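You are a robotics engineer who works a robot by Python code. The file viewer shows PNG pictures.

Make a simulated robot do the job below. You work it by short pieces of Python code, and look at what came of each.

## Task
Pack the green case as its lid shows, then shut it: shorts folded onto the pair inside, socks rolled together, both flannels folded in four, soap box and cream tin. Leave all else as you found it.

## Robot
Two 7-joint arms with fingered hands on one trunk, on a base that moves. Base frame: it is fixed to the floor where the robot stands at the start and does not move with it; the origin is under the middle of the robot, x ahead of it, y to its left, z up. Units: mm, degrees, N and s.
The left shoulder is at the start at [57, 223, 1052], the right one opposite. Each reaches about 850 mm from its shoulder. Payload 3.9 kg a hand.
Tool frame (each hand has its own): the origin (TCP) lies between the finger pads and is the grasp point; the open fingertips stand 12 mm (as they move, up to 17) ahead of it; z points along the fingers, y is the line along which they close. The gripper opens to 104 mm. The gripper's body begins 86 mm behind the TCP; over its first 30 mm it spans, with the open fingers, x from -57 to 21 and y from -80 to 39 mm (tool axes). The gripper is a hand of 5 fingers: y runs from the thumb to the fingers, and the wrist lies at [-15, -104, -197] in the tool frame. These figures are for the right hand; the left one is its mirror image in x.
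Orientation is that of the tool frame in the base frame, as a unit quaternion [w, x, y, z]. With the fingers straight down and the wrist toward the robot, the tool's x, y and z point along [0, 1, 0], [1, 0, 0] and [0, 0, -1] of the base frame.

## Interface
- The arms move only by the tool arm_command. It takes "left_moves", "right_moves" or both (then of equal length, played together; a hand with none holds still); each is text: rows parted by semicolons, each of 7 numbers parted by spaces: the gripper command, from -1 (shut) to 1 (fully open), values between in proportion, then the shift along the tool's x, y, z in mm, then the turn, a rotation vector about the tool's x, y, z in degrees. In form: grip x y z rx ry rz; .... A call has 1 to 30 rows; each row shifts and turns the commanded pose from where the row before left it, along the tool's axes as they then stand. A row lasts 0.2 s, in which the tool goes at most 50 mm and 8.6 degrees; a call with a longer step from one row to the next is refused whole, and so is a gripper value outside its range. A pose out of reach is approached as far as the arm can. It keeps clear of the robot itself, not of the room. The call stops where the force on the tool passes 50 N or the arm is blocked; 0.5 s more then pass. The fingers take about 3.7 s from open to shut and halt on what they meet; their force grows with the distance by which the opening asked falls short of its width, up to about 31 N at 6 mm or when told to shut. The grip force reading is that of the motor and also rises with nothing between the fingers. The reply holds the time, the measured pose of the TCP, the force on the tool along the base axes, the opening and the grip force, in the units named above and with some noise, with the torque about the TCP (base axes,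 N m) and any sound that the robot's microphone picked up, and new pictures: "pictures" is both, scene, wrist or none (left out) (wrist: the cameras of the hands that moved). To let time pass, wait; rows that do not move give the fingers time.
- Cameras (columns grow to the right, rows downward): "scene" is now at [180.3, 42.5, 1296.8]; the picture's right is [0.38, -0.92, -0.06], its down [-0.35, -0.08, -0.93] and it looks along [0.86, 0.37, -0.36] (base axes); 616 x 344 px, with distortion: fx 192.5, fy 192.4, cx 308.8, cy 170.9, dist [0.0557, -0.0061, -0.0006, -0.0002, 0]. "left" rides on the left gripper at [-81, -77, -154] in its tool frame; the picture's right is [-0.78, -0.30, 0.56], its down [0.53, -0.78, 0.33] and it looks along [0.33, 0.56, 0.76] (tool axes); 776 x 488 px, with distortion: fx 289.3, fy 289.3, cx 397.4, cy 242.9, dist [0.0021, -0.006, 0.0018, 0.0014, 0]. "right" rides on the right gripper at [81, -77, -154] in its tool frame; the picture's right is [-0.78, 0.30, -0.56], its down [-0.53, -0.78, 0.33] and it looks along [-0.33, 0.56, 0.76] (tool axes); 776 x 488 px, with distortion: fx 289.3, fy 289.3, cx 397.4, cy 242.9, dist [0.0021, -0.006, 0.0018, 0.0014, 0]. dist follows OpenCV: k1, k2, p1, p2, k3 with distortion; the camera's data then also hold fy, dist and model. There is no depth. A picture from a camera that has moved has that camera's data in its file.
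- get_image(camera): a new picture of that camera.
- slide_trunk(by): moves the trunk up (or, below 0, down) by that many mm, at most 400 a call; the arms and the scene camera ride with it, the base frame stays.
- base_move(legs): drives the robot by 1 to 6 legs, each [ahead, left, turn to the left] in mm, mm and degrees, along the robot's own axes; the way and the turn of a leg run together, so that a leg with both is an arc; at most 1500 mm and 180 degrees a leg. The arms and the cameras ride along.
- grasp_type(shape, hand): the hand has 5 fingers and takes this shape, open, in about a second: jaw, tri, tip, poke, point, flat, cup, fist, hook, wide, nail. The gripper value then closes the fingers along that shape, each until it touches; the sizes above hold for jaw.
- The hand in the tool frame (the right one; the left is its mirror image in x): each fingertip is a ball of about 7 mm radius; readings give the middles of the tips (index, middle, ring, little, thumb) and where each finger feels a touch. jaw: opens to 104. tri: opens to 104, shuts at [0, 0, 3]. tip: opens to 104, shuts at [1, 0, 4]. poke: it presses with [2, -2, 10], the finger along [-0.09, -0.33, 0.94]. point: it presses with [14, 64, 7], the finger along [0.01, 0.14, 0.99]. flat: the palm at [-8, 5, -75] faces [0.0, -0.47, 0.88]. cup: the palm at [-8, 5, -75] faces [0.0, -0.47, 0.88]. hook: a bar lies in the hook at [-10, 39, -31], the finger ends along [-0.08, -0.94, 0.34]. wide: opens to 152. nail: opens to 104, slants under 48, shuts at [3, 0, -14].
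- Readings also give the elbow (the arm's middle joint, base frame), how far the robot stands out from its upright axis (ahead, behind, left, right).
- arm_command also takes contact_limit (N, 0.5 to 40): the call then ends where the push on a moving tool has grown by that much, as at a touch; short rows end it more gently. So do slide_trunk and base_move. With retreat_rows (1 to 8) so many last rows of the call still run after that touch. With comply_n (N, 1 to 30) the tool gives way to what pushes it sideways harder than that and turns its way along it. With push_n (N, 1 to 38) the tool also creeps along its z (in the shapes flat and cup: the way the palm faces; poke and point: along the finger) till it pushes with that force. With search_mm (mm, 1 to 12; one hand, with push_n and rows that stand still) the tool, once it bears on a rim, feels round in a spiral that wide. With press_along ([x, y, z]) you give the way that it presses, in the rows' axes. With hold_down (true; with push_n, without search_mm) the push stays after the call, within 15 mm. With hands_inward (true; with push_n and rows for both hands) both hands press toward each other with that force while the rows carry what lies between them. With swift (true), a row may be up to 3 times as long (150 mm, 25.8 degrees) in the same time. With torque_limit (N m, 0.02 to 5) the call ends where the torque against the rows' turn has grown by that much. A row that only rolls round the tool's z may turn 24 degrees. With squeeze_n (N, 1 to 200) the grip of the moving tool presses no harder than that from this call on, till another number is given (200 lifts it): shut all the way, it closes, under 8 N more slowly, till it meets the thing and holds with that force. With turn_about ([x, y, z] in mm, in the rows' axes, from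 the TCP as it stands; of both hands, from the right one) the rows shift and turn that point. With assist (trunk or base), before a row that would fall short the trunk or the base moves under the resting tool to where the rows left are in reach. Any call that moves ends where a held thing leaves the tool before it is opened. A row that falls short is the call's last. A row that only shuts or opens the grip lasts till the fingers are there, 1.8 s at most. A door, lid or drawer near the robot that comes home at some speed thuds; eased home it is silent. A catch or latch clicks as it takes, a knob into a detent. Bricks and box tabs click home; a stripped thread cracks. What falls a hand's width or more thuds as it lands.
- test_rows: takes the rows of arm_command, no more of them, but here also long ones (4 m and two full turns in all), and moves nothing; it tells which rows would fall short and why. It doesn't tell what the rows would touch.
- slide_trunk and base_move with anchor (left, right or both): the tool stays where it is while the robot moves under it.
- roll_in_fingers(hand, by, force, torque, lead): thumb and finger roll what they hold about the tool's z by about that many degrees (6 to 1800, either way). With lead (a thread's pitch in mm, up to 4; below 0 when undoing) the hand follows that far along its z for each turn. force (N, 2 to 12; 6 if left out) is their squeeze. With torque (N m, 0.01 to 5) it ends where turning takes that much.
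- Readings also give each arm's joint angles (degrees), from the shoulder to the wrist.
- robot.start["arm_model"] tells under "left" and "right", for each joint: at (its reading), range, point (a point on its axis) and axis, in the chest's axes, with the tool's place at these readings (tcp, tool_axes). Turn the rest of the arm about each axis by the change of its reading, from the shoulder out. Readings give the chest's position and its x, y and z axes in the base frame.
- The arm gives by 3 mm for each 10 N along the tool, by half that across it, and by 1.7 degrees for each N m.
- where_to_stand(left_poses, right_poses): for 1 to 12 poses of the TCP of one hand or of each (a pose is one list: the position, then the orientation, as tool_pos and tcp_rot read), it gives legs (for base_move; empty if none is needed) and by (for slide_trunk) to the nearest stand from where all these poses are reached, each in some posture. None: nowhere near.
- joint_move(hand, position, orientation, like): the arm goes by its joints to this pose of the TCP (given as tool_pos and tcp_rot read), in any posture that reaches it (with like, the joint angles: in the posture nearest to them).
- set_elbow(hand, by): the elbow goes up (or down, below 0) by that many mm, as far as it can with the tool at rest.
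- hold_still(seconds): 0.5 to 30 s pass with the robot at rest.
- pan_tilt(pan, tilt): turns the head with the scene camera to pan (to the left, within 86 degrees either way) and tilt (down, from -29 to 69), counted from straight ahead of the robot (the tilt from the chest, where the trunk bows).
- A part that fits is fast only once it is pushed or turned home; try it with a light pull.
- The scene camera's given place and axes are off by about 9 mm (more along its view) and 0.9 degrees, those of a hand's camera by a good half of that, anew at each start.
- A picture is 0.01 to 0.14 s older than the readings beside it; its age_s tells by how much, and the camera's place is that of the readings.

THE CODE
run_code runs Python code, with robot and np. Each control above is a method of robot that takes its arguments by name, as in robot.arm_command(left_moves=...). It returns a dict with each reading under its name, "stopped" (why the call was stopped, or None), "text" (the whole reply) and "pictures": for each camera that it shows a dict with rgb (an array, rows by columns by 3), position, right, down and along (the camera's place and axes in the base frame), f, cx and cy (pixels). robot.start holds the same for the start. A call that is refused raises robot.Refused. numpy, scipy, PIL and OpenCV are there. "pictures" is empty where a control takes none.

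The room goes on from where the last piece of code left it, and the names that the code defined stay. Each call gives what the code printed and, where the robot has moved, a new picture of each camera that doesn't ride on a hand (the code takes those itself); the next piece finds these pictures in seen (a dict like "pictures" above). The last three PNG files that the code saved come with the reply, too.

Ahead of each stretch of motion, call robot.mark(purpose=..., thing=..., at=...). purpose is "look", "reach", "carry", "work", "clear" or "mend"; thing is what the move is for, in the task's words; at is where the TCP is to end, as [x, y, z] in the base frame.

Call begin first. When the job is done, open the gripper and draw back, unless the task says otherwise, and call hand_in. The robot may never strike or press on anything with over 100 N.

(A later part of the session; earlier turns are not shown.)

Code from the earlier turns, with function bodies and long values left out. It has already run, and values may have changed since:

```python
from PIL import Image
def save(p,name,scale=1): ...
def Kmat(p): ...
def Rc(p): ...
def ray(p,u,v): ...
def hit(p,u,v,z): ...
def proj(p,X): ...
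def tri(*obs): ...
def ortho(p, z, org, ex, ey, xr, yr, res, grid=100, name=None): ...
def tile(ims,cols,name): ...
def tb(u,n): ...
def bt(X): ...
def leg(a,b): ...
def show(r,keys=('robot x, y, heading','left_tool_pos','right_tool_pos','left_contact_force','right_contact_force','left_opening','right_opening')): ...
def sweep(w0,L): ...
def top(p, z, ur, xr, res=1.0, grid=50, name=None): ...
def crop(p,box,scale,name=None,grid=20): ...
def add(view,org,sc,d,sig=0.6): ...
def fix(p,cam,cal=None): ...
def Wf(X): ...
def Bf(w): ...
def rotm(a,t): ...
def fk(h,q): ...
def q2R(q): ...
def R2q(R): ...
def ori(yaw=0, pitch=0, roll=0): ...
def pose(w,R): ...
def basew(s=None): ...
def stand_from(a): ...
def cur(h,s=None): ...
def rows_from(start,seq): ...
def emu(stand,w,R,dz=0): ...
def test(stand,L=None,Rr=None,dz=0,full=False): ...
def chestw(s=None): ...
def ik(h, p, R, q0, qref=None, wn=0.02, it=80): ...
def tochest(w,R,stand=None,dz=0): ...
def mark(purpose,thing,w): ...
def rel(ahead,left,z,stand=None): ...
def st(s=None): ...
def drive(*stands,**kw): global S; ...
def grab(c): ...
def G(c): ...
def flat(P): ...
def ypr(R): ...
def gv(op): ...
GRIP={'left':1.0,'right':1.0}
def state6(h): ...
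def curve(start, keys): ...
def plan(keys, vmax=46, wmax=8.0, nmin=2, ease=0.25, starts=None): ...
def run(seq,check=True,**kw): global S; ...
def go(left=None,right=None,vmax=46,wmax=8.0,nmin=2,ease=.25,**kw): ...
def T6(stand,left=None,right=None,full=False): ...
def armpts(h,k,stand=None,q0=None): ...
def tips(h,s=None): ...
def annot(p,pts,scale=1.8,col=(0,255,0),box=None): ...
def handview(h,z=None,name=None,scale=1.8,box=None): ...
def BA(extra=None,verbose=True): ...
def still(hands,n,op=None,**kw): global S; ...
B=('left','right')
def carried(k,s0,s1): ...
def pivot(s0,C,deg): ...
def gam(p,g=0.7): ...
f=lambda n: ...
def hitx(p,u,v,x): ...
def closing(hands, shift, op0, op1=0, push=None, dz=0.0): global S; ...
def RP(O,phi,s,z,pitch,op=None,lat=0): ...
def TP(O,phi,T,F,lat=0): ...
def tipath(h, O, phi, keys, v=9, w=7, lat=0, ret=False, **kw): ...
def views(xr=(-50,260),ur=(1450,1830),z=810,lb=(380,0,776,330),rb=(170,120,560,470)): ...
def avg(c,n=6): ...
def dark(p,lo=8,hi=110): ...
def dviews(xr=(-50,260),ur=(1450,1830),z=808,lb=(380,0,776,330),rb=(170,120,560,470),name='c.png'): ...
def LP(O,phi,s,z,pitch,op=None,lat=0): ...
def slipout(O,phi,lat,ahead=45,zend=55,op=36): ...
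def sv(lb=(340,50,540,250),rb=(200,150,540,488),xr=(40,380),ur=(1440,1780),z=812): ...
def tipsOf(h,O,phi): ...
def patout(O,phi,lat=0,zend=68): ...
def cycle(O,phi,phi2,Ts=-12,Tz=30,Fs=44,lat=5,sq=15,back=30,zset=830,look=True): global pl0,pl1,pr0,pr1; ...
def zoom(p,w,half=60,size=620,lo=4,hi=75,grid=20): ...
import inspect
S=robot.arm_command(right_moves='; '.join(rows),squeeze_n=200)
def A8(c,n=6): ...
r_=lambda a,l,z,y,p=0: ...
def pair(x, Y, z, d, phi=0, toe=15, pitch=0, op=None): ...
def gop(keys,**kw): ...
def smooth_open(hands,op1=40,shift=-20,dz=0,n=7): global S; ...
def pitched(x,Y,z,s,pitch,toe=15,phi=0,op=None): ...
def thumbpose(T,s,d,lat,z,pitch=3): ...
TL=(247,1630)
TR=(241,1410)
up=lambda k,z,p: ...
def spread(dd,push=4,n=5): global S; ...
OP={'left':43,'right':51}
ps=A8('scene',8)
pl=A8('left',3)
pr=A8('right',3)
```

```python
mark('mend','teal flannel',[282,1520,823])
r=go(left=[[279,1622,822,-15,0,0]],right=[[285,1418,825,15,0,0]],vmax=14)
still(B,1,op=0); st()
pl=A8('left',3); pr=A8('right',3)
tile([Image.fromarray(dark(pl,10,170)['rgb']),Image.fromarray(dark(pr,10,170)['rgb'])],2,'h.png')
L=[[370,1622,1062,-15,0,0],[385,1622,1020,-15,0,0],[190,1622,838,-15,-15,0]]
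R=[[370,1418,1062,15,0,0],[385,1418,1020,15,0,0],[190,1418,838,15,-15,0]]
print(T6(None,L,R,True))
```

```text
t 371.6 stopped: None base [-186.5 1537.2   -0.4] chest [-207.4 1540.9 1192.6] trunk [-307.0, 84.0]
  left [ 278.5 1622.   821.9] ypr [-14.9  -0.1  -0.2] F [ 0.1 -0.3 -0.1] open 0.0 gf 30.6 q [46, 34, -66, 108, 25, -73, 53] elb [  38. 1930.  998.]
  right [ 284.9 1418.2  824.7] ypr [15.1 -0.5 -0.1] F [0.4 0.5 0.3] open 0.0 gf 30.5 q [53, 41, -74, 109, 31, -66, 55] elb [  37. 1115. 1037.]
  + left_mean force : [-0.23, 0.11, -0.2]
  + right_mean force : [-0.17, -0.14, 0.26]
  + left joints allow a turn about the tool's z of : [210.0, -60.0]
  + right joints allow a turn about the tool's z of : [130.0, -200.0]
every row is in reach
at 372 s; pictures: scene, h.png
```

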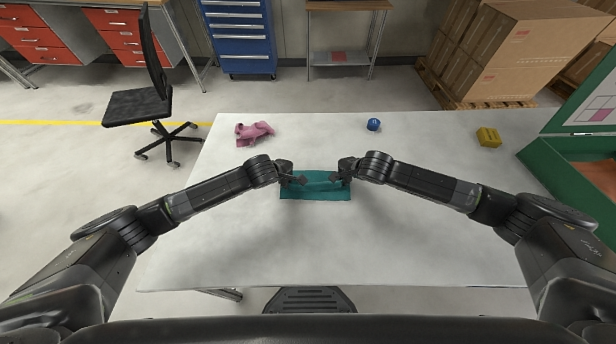

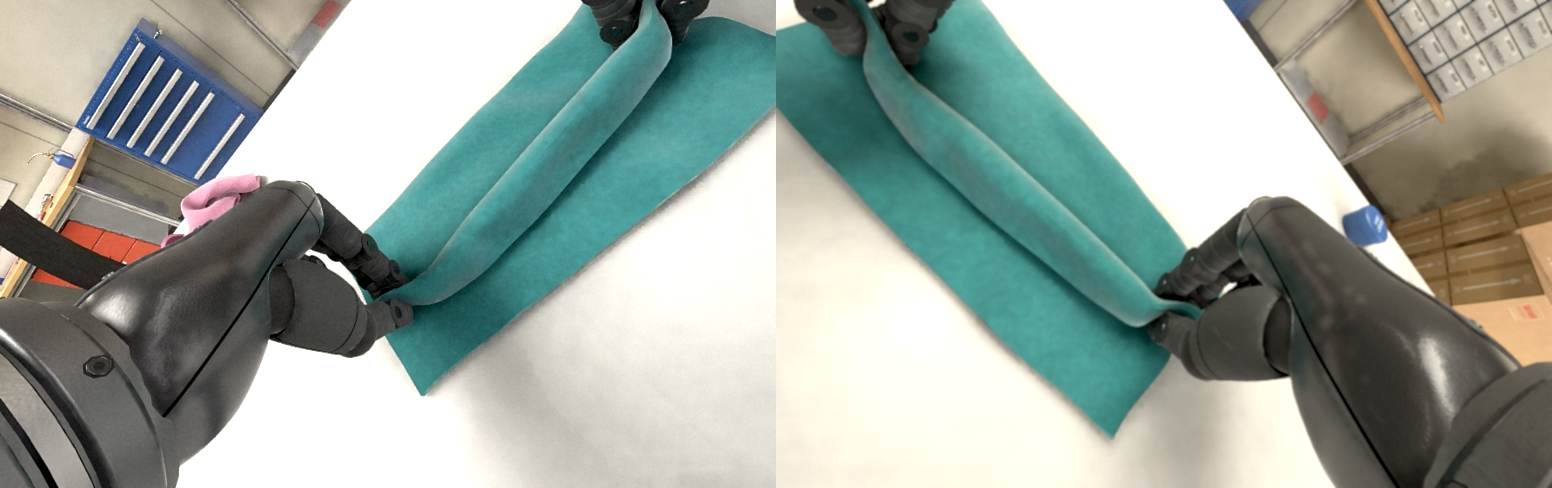

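```python
mark('mend','teal flannel',[385,1520,1055])
r=go(left=[[322,1622,880,-15,0,0],[362,1622,960,-15,0,0],[385,1622,1060,-15,0,0]],right=[[322,1418,878,15,0,0],[362,1418,952,15,0,0],[385,1418,1048,15,0,0]],vmax=42); st()
ps=A8('scene',3); pl=A8('left',2); pr=A8('right',2)
tile([Image.fromarray(dark(pl,10,200)['rgb']),Image.fromarray(dark(pr,10,200)['rgb']),crop(dark(ps,5,170),(260,105,370,175),7,grid=10)],2,'h.png')
```

```text
t 373.7 stopped: None base [-186.5 1537.2   -0.4] chest [-206.1 1540.7 1192.7] trunk [-307.0, 84.0]
  left [ 385.3 1620.9 1060.1] ypr [-15.3   0.1   0.4] F [ 0.2 -0.5 -0.7] open 0.0 gf 30.8 q [76, 24, -55, 91, 50, -89, 37] elb [ 129. 1884. 1122.]
  right [ 384.3 1417.4 1048.7] ypr [15.1 -0.1 -0. ] F [0.1 0.2 0.1] open 0.0 gf 30.6 q [80, 33, -63, 94, 57, -82, 38] elb [ 110. 1152. 1144.]
  + left joints allow a turn about the tool's z of : [110.0, -120.0]
  + right joints allow a turn about the tool's z of : [130.0, -110.0]
at 375 s; pictures: scene, h.png
```

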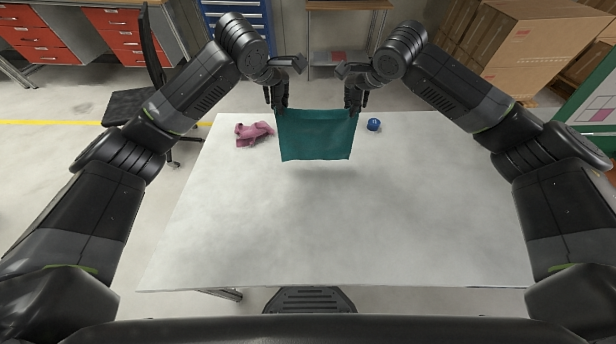

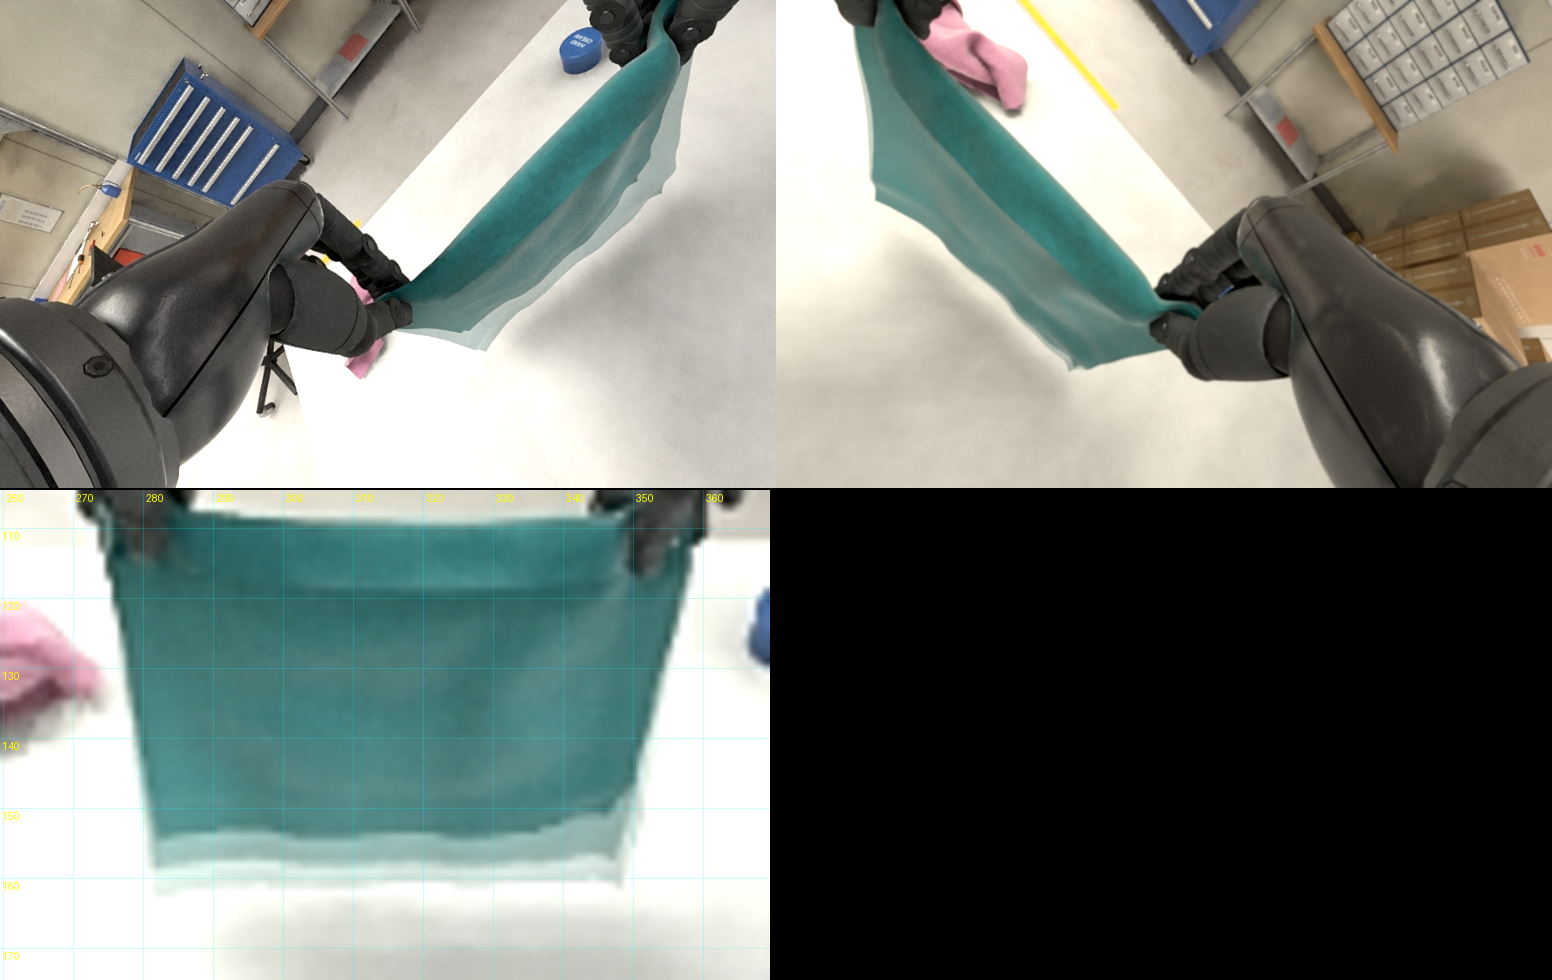

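```python
ps=A8('scene',4); pl=A8('left',2); pr=A8('right',2)
def tealmask(p):
    r=p['rgb'].astype(int); return (r[...,1]-r[...,0]>18)&(r[...,2]-r[...,0]>12)&(abs(r[...,1]-r[...,2])<30)
tile([crop(dark(ps,10,200),(265,130,365,175),8,grid=10),crop(dark(pl,10,200),(420,130,720,370),2.6,grid=20),crop(dark(pr,10,200),(60,150,360,390),2.6,grid=20)],2,'z.png')
```

```text
at 379 s; pictures: z.png
```

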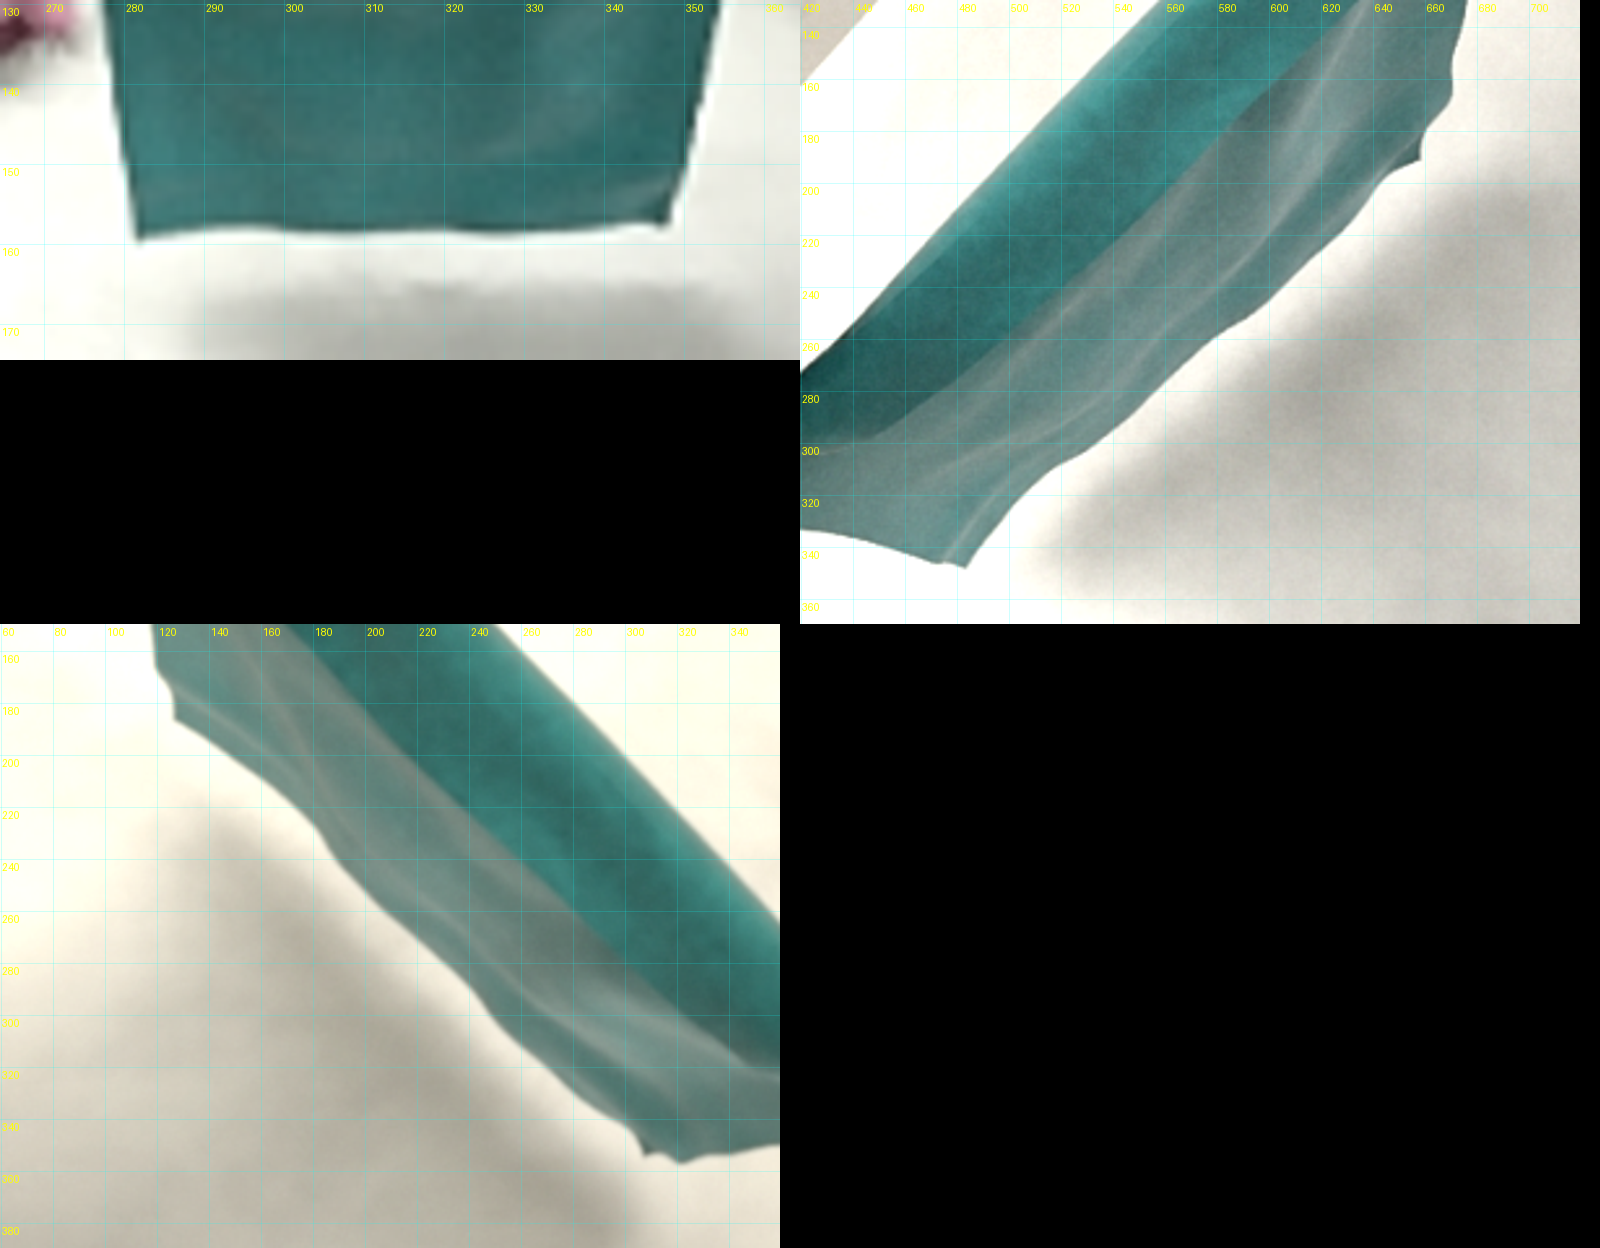

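```python
zb=[]
for obs in ([(ps,281.5,159.5),(pl,483,348),(pr,127,186)],[(ps,348,157.5),(pl,658,191),(pr,307,354)]):
    X,e=tri(*obs); print(Wf(X).round(),e.round(1)); zb.append(X[2])
cl=1060-(zb[0]-802); cr=1048.7-(zb[1]-802); print(cl,cr)
assert 990<cl<1035 and 980<cr<1030
dz=cl-cr
mark('mend','teal flannel',[180,1520,836])
kL=[[378,1622,cl+14,-15,0,0],[325,1622,cl-38,-15,0,0],pitched(235,1622,884,1,-8),pitched(180,1622,838,1,-18)]
kR=[[378,1418,cr+14,15,0,0],[325,1418,cr-38,15,0,0],pitched(235+dz*.5,1418,884-dz*.5,-1,-8),pitched(180+dz,1418,838,-1,-18)]
r=go(left=kL,right=kR,vmax=38); st()
ps=A8('scene',4); pl=A8('left',2); pr=A8('right',2)
tile([Image.fromarray(dark(pl,10,200)['rgb']),Image.fromarray(dark(pr,10,200)['rgb'])],2,'h.png')
tile([top(dark(p,5,170),803,(1360,1680),(110,430),0.52,20) for p in (pl,pr,ps)],3,'t2.png')
```

```text
[ 382. 1648.  833.] [1.2 0.5 1.1]
[ 380. 1392.  844.] [0.9 1.1 0.2]
1028.6624966825018 1007.0493265799423
t 381.9 stopped: None base [-186.5 1537.2   -0.4] chest [-207.7 1540.9 1192.6] trunk [-307.0, 84.0]
  left [ 178.6 1620.4  838.1] ypr [-15.6 -17.4  -5.1] F [ 1.1 -0.8  0.3] open 0.0 gf 30.5 q [48, 36, -66, 118, 43, -87, 57] elb [  37. 1940. 1006.]
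  right [ 202.2 1418.9  836.6] ypr [ 15.7 -17.3   4.6] F [0.6 0.8 0.8] open 0.0 gf 30.9 q [56, 44, -74, 116, 50, -77, 55] elb [  38. 1106. 1052.]
  + left joints allow a turn about the tool's z of : [220.0, -140.0]
  + right joints allow a turn about the tool's z of : [140.0, -210.0]
at 382 s; pictures: scene, h.png, t2.png
```

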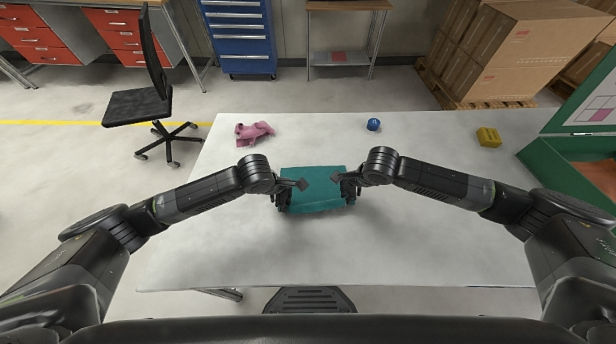

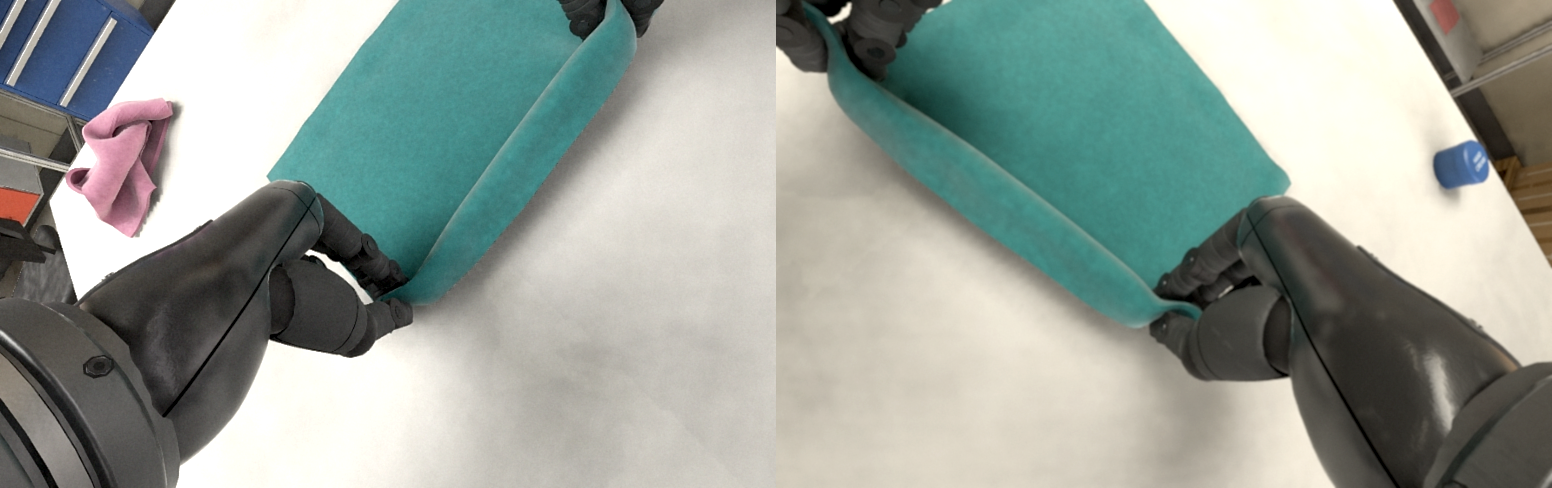

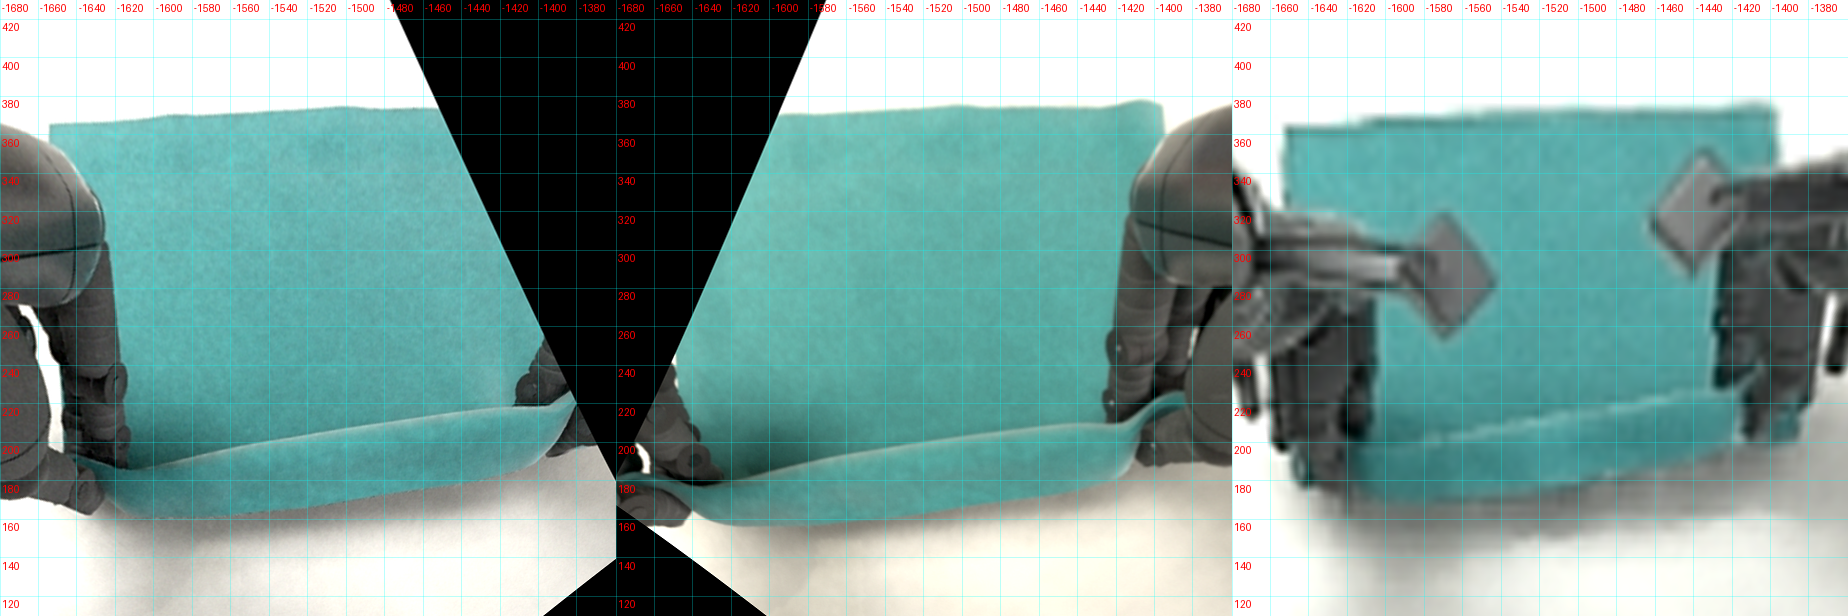

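```python
mark('clear','teal flannel',[235,1522,875])
smooth_open(B,28,-10,-4,4)
r=go(left=[pitched(180,1622,866,1,-12,op=38),[230,1624,880,-13,0,0,38]],right=[pitched(202,1418,866,-1,-12,op=38),[242,1420,880,17,0,0,38]],vmax=30); st()
ps=A8('scene',6); pl=A8('left',3); pr=A8('right',3)
tile([Image.fromarray(dark(pl,10,200)['rgb']),Image.fromarray(dark(pr,10,200)['rgb'])],2,'h.png')
tile([top(dark(p,5,170),803,(1360,1680),(90,410),0.52,20) for p in (pl,pr,ps)],3,'t2.png')
```

```text
t 384.6 stopped: None base [-186.4 1537.1   -0.4] chest [-207.7 1540.8 1192.6] trunk [-307.0, 84.0]
  left [ 230.9 1623.7  880.3] ypr [-12.9   0.1  -0.1] F [ 0.1  0.2 -0.4] open 38.3 gf 0.1 q [49, 37, -66, 123, 28, -86, 60] elb [  41. 1944. 1014.]
  right [ 241.7 1419.6  880.1] ypr [16.8 -0.   0.1] F [0.  0.  0.3] open 35.6 gf 0.0 q [57, 46, -72, 122, 35, -74, 57] elb [  32. 1095. 1059.]
  + left joints allow a turn about the tool's z of : [230.0, -40.0]
  + right joints allow a turn about the tool's z of : [110.0, -220.0]
at 385 s; pictures: scene, h.png, t2.png
```

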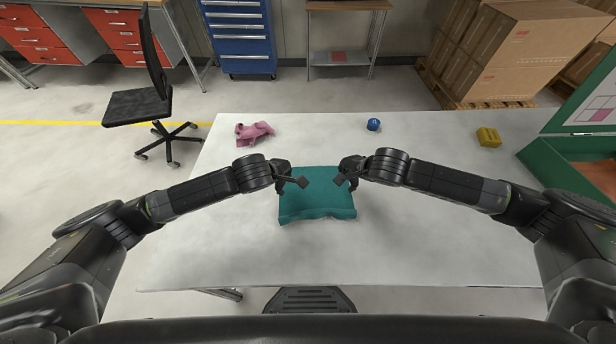

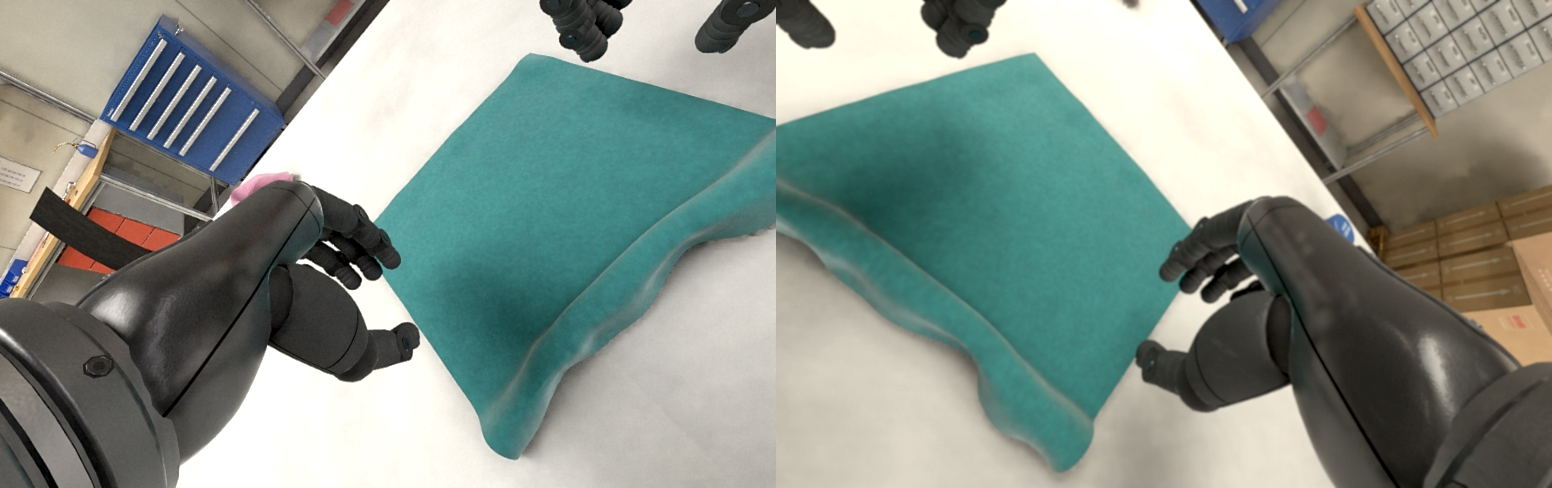

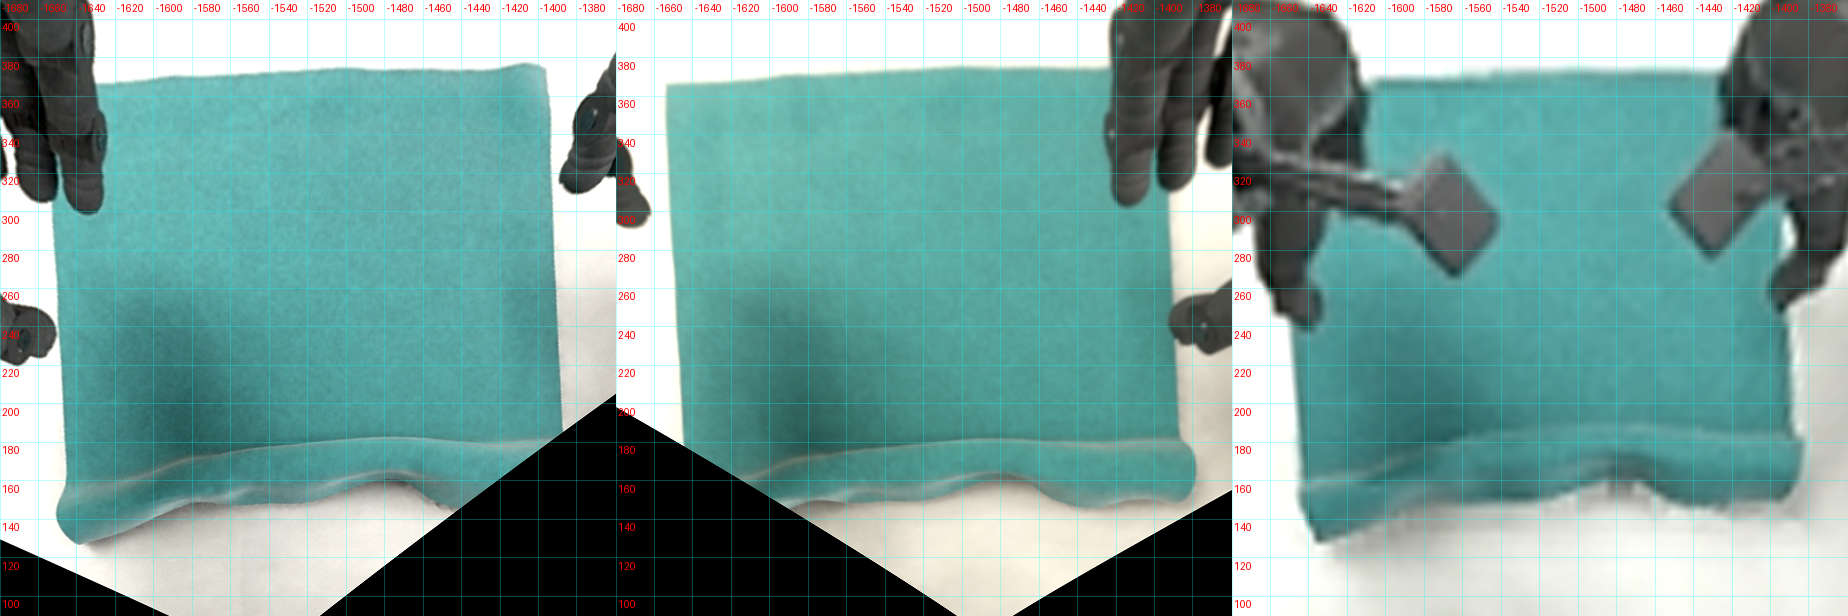

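```python
C=(241.5,1520.5); PH=2.2
mark('reach','teal flannel',[C[0],C[1],815])
r=gop([pair(*C,817,206,PH,13,op=40)],vmax=30)
still(B,4,push_n=5); st()
still(B,2,op=0,push_n=5); st()
mark('work','teal flannel',[230,1520,960])
r=gop([pair(240,1520.5,860,206,2,13),pair(232,1520,962,206,0,13)],vmax=30); st()
ps=A8('scene',4); pl=A8('left',2); pr=A8('right',2)
tile([Image.fromarray(dark(pl,10,200)['rgb']),Image.fromarray(dark(pr,10,200)['rgb']),crop(dark(ps,5,170),(260,140,370,210),7,grid=10)],2,'h.png')
```

```text
t 387.0 stopped: None base [-186.4 1537.1   -0.4] chest [-208.6 1540.8 1192.2] trunk [-307.0, 84.0]
  left [ 236.5 1623.4  814.3] ypr [-11.2   0.2  -0.1] F [0.2 0.4 5.3] open 38.6 gf 0.1 q [44, 36, -70, 116, 19, -78, 62] elb [  25. 1940.  993.]
  right [ 245.4 1417.6  815.3] ypr [15.2  0.3  0.1] F [ 0.8 -0.1  4.6] open 40.5 gf 0.0 q [51, 45, -76, 116, 26, -67, 60] elb [  20. 1101. 1035.]
  + left_mean force : [-0.12, -0.19, 3.41]
  + right_mean force : [-0.56, -0.25, 3.32]
  + left joints allow a turn about the tool's z of : [230.0, -50.0]
  + right joints allow a turn about the tool's z of : [120.0, -220.0]
t 389.5 stopped: None base [-186.5 1537.2   -0.4] chest [-208.7 1541.  1192.2] trunk [-307.0, 84.0]
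  left [ 236.7 1623.   815.3] ypr [-11.2   0.2  -0.1] F [ 0.2 -1.   5.2] open 0.0 gf 31.0 q [44, 36, -70, 116, 20, -78, 62] elb [  25. 1940.  993.]
  right [ 245.5 1418.8  816.9] ypr [15.2  0.2  0.2] F [0.1 2.1 5.4] open 0.0 gf 31.6 q [51, 44, -76, 116, 26, -67, 60] elb [  22. 1102. 1035.]
  + left_mean force : [-0.59, 0.72, 4.87]
  + right_mean force : [0.34, -1.54, 5.49]
  + left joints allow a turn about the tool's z of : [230.0, -50.0]
  + right joints allow a turn about the tool's z of : [110.0, -220.0]
t 391.3 stopped: None base [-186.5 1537.2   -0.4] chest [-207.5 1540.8 1192.2] trunk [-307.0, 84.0]
  left [ 233.  1623.   958.7] ypr [-12.6  -0.1   0.1] F [ 0.1 -1.1 -0.6] open 0.0 gf 31.1 q [58, 35, -60, 126, 38, -96, 60] elb [  71. 1935. 1046.]
  right [ 232.1 1416.   959.7] ypr [13.1  0.2  0.1] F [-0.1  1.2 -0.1] open 0.0 gf 31.0 q [65, 46, -68, 129, 44, -86, 62] elb [  49. 1094. 1092.]
  + left joints allow a turn about the tool's z of : [230.0, -100.0]
  + right joints allow a turn about the tool's z of : [100.0, -230.0]
at 392 s; pictures: scene, h.png
```

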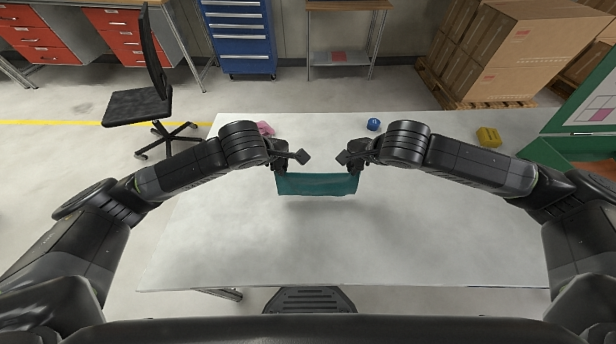

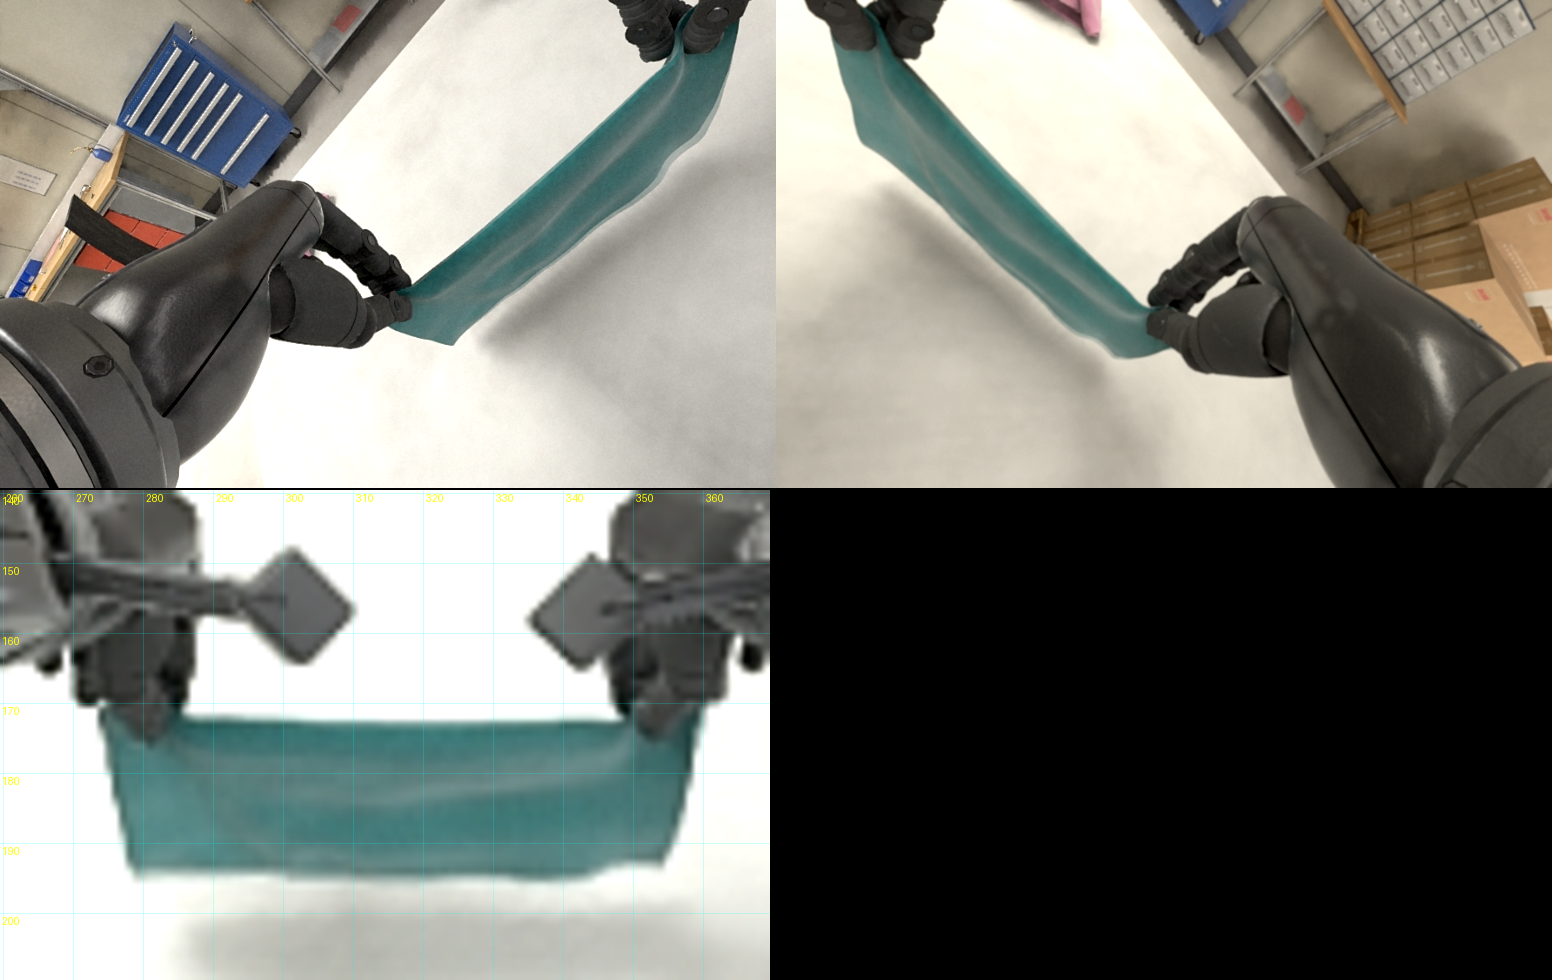

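```python
mark('work','teal flannel',[214,1520,832])
r=gop([pair(295,1520,964,205,0,13),pair(338,1520,950,205,0,13),pair(324,1520,926,205,0,13,5),pair(270,1520,876,205,0,13,19),pair(214,1520,832,205,0,13,30)],vmax=32); st()
ps=A8('scene',4); pl=A8('left',2); pr=A8('right',2)
tile([Image.fromarray(dark(pl,10,200)['rgb']),Image.fromarray(dark(pr,10,200)['rgb'])],2,'h.png')
tile([top(dark(p,5,170),805,(1360,1680),(150,390),0.52,20) for p in (pl,pr,ps)],3,'t2.png')
```

```text
t 395.6 stopped: None base [-186.4 1537.1   -0.4] chest [-208.8 1540.9 1192.5] trunk [-307.0, 84.0]
  left [ 212.1 1623.   831.6] ypr [-15.3  28.8   7.4] F [-0.8 -0.2 -1. ] open 0.0 gf 31.1 q [30, 40, -78, 126, -28, -73, 73] elb [ -37. 1957.  962.]
  right [ 212.6 1417.4  831.6] ypr [14.8 28.7 -7.7] F [-0.2  0.5  0. ] open 0.0 gf 31.0 q [34, 48, -81, 128, -28, -70, 79] elb [ -42. 1089.  994.]
  + left joints allow a turn about the tool's z of : [110.0, -100.0]
  + right joints allow a turn about the tool's z of : [110.0, -100.0]
at 396 s; pictures: scene, h.png, t2.png
```

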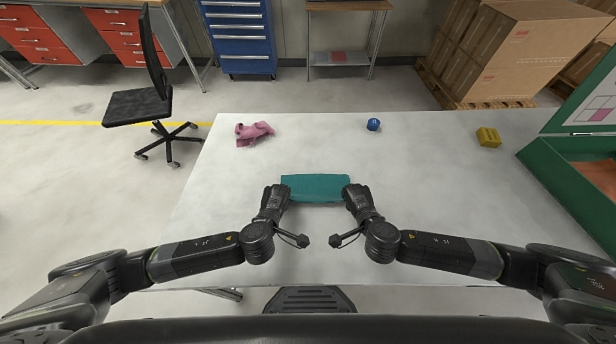

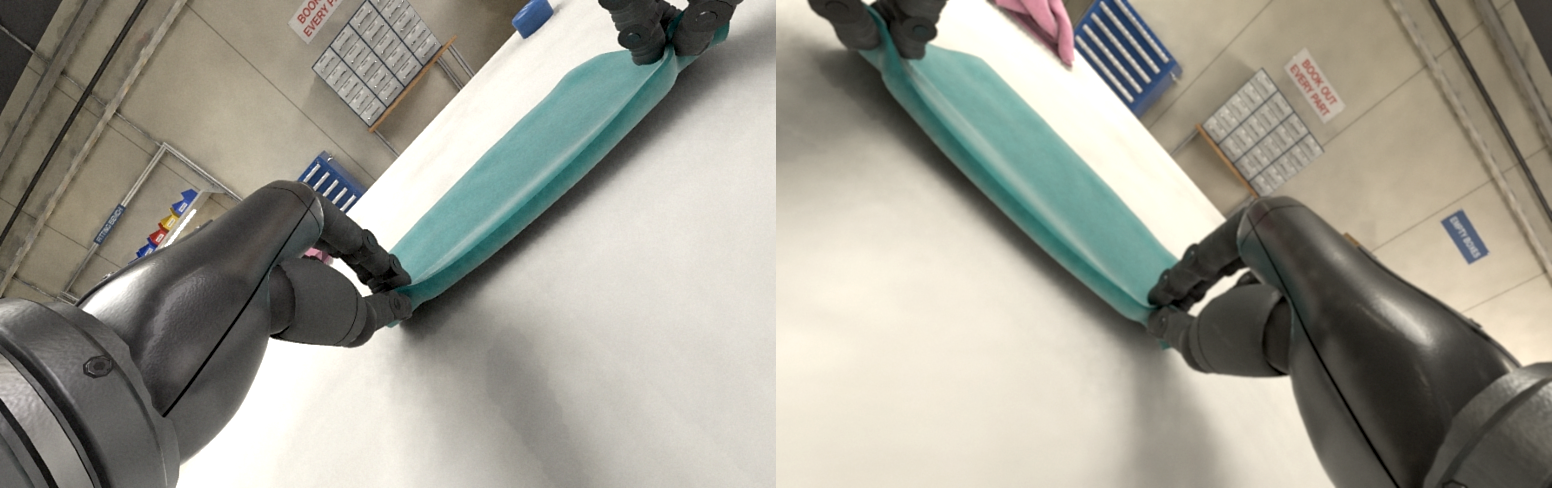

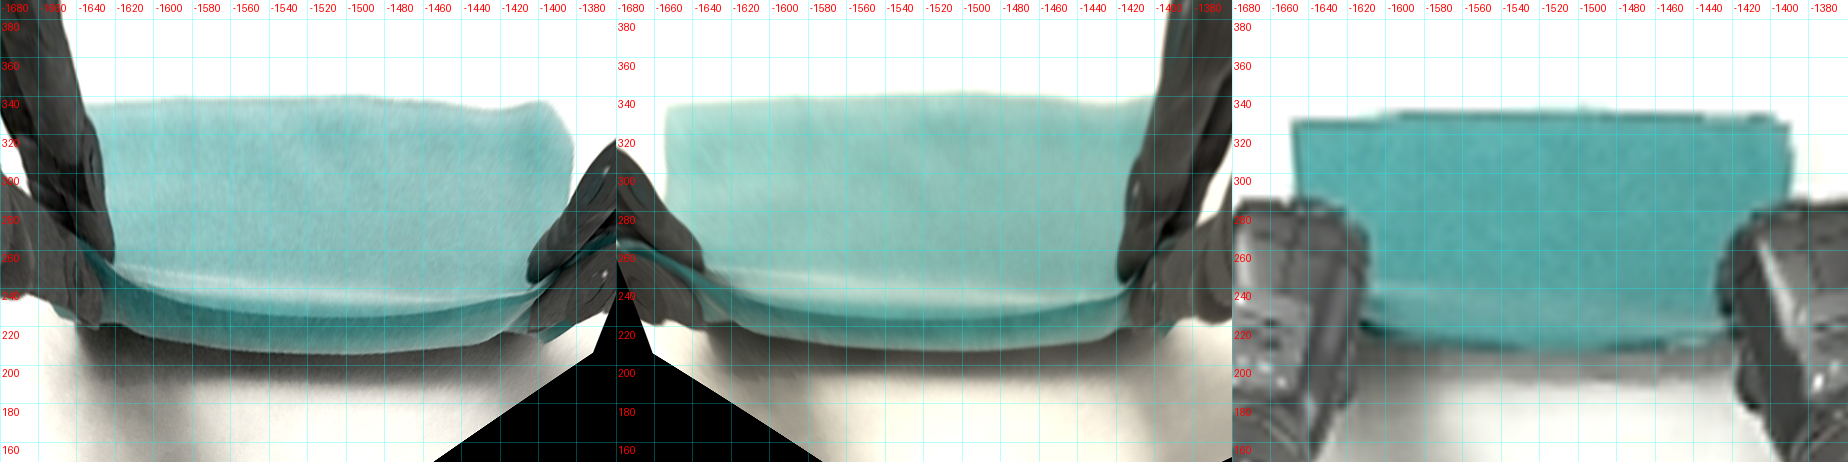

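```python
mark('clear','teal flannel',[230,1520,950])
smooth_open(B,24,-5,-6,4)
r=gop([pair(198,1520,868,215,0,14,24,op=38),pair(235,1525,955,290,0,18,5,op=38)],vmax=36); st()
ps=A8('scene',6); pl=A8('left',3); pr=A8('right',3)
tile([Image.fromarray(dark(pl,10,200)['rgb']),Image.fromarray(dark(pr,10,200)['rgb'])],2,'h.png')
tile([top(dark(p,5,170),806,(1360,1680),(150,390),0.52,20) for p in (pl,pr,ps)],3,'t2.png')
```

```text
t 400.2 stopped: None base [-186.5 1537.2   -0.4] chest [-208.  1540.8 1192.5] trunk [-307.0, 84.0]
  left [ 235.6 1670.1  954.7] ypr [-17.9   5.1   1.7] F [-0.3 -0.1 -0.5] open 37.0 gf 0.1 q [53, 46, -57, 131, 37, -84, 52] elb [  26. 1989. 1053.]
  right [ 234.3 1379.5  955. ] ypr [18.1  4.9 -1.5] F [ 0.2 -0.   0.6] open 36.2 gf 0.1 q [62, 56, -67, 132, 42, -75, 55] elb [   6. 1055. 1102.]
  + left joints allow a turn about the tool's z of : [230.0, -40.0]
  + right joints allow a turn about the tool's z of : [110.0, -220.0]
at 400 s; pictures: scene, h.png, t2.png
```

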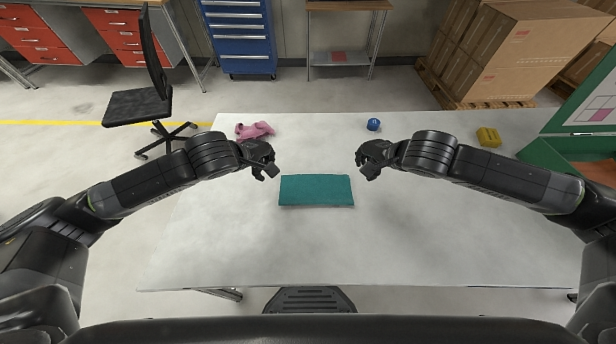

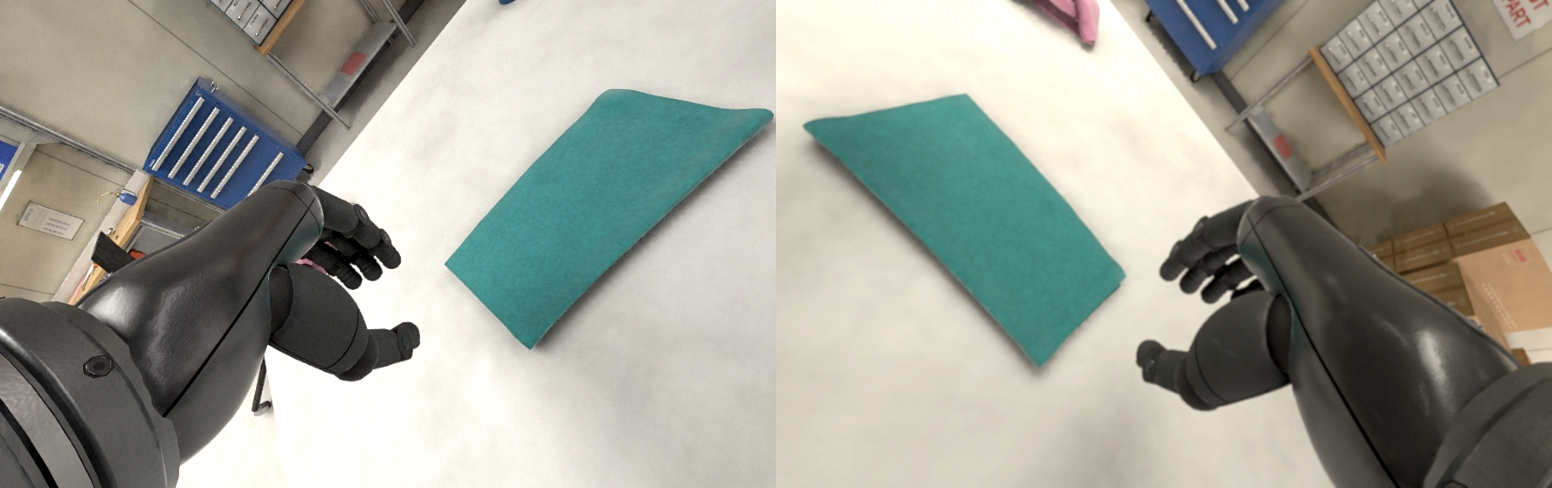

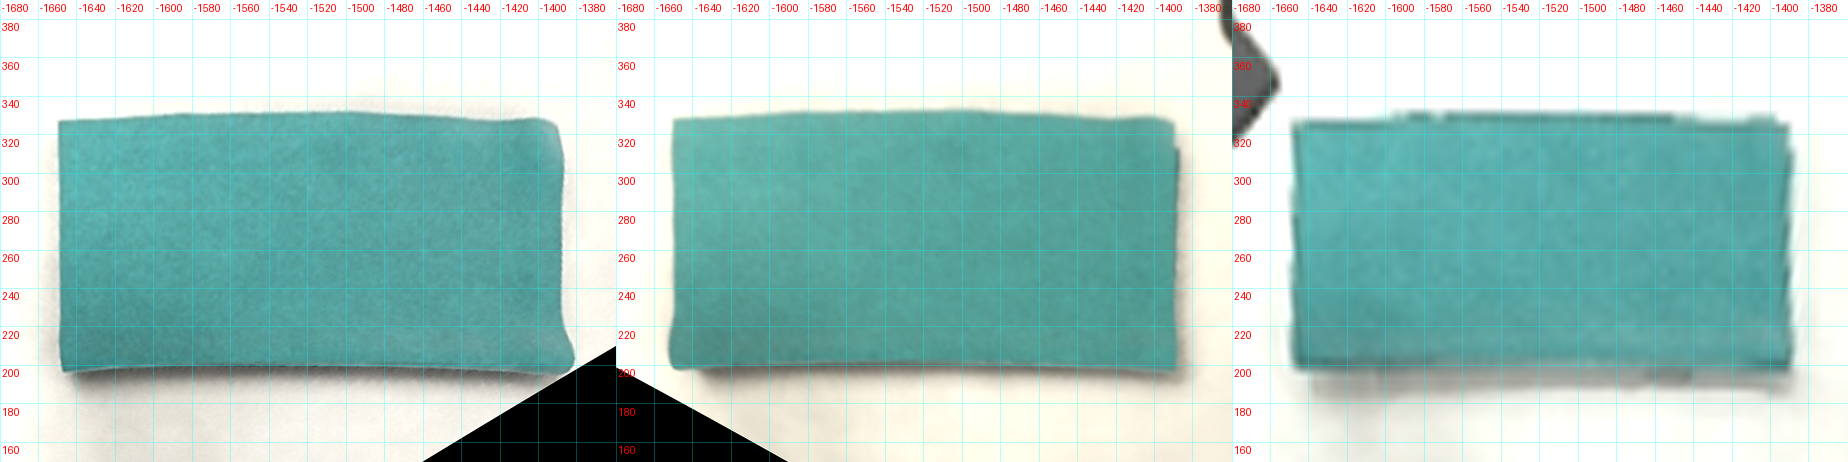

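```python
mark('reach','pink flannel',[490,1840,815])
drive([-170,1790,0]); print(S['stopped']); st()
ps=A8('scene',12); pl=A8('left',6); pr=A8('right',6)
tile([Image.fromarray(pl['rgb']),Image.fromarray(pr['rgb'])],2,'h.png')
c=[560,1790,815]
tile([zoom(ps,c,36,620,10,220,10),zoom(pl,c,90,620,10,220,20),zoom(pr,c,90,620,10,220,20)],3,'z.png')
tile([top(dark(p,5,220),803,(1660,1940),(440,720),0.45,20) for p in (ps,pl,pr)],3,'t2.png')
```

```text
stopped in leg 1: the robot was blocked (the scanner: something stands in the base's way); the commanded pose is now the measured one
t 406.1 stopped: stopped in leg 1: the robot was blocked (the scanner: something stands in the base's way); the commanded pose is now the measured one base [-171.6 1735.7   -0.1] chest [-196.4 1735.1 1192.5] trunk [-307.0, 84.0]
  left [ 246.5 1866.5  954.7] ypr [-17.5   5.1   1.7] F [ 0.1 -0.  -0.7] open 37.0 gf 0.1 q [53, 46, -57, 131, 37, -84, 52] elb [  35. 2184. 1053.]
  right [ 246.9 1576.1  954.7] ypr [18.3  4.9 -1.5] F [-0.2  0.   0.1] open 36.2 gf 0.1 q [62, 56, -67, 132, 42, -75, 55] elb [  20. 1251. 1102.]
  + stops so far : 1
  + stopped in leg 1 : the robot was blocked (the scanner: something stands in the base's way); the commanded pose is now the measured one
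at 406 s; pictures: scene, h.png, z.png, t2.png
```

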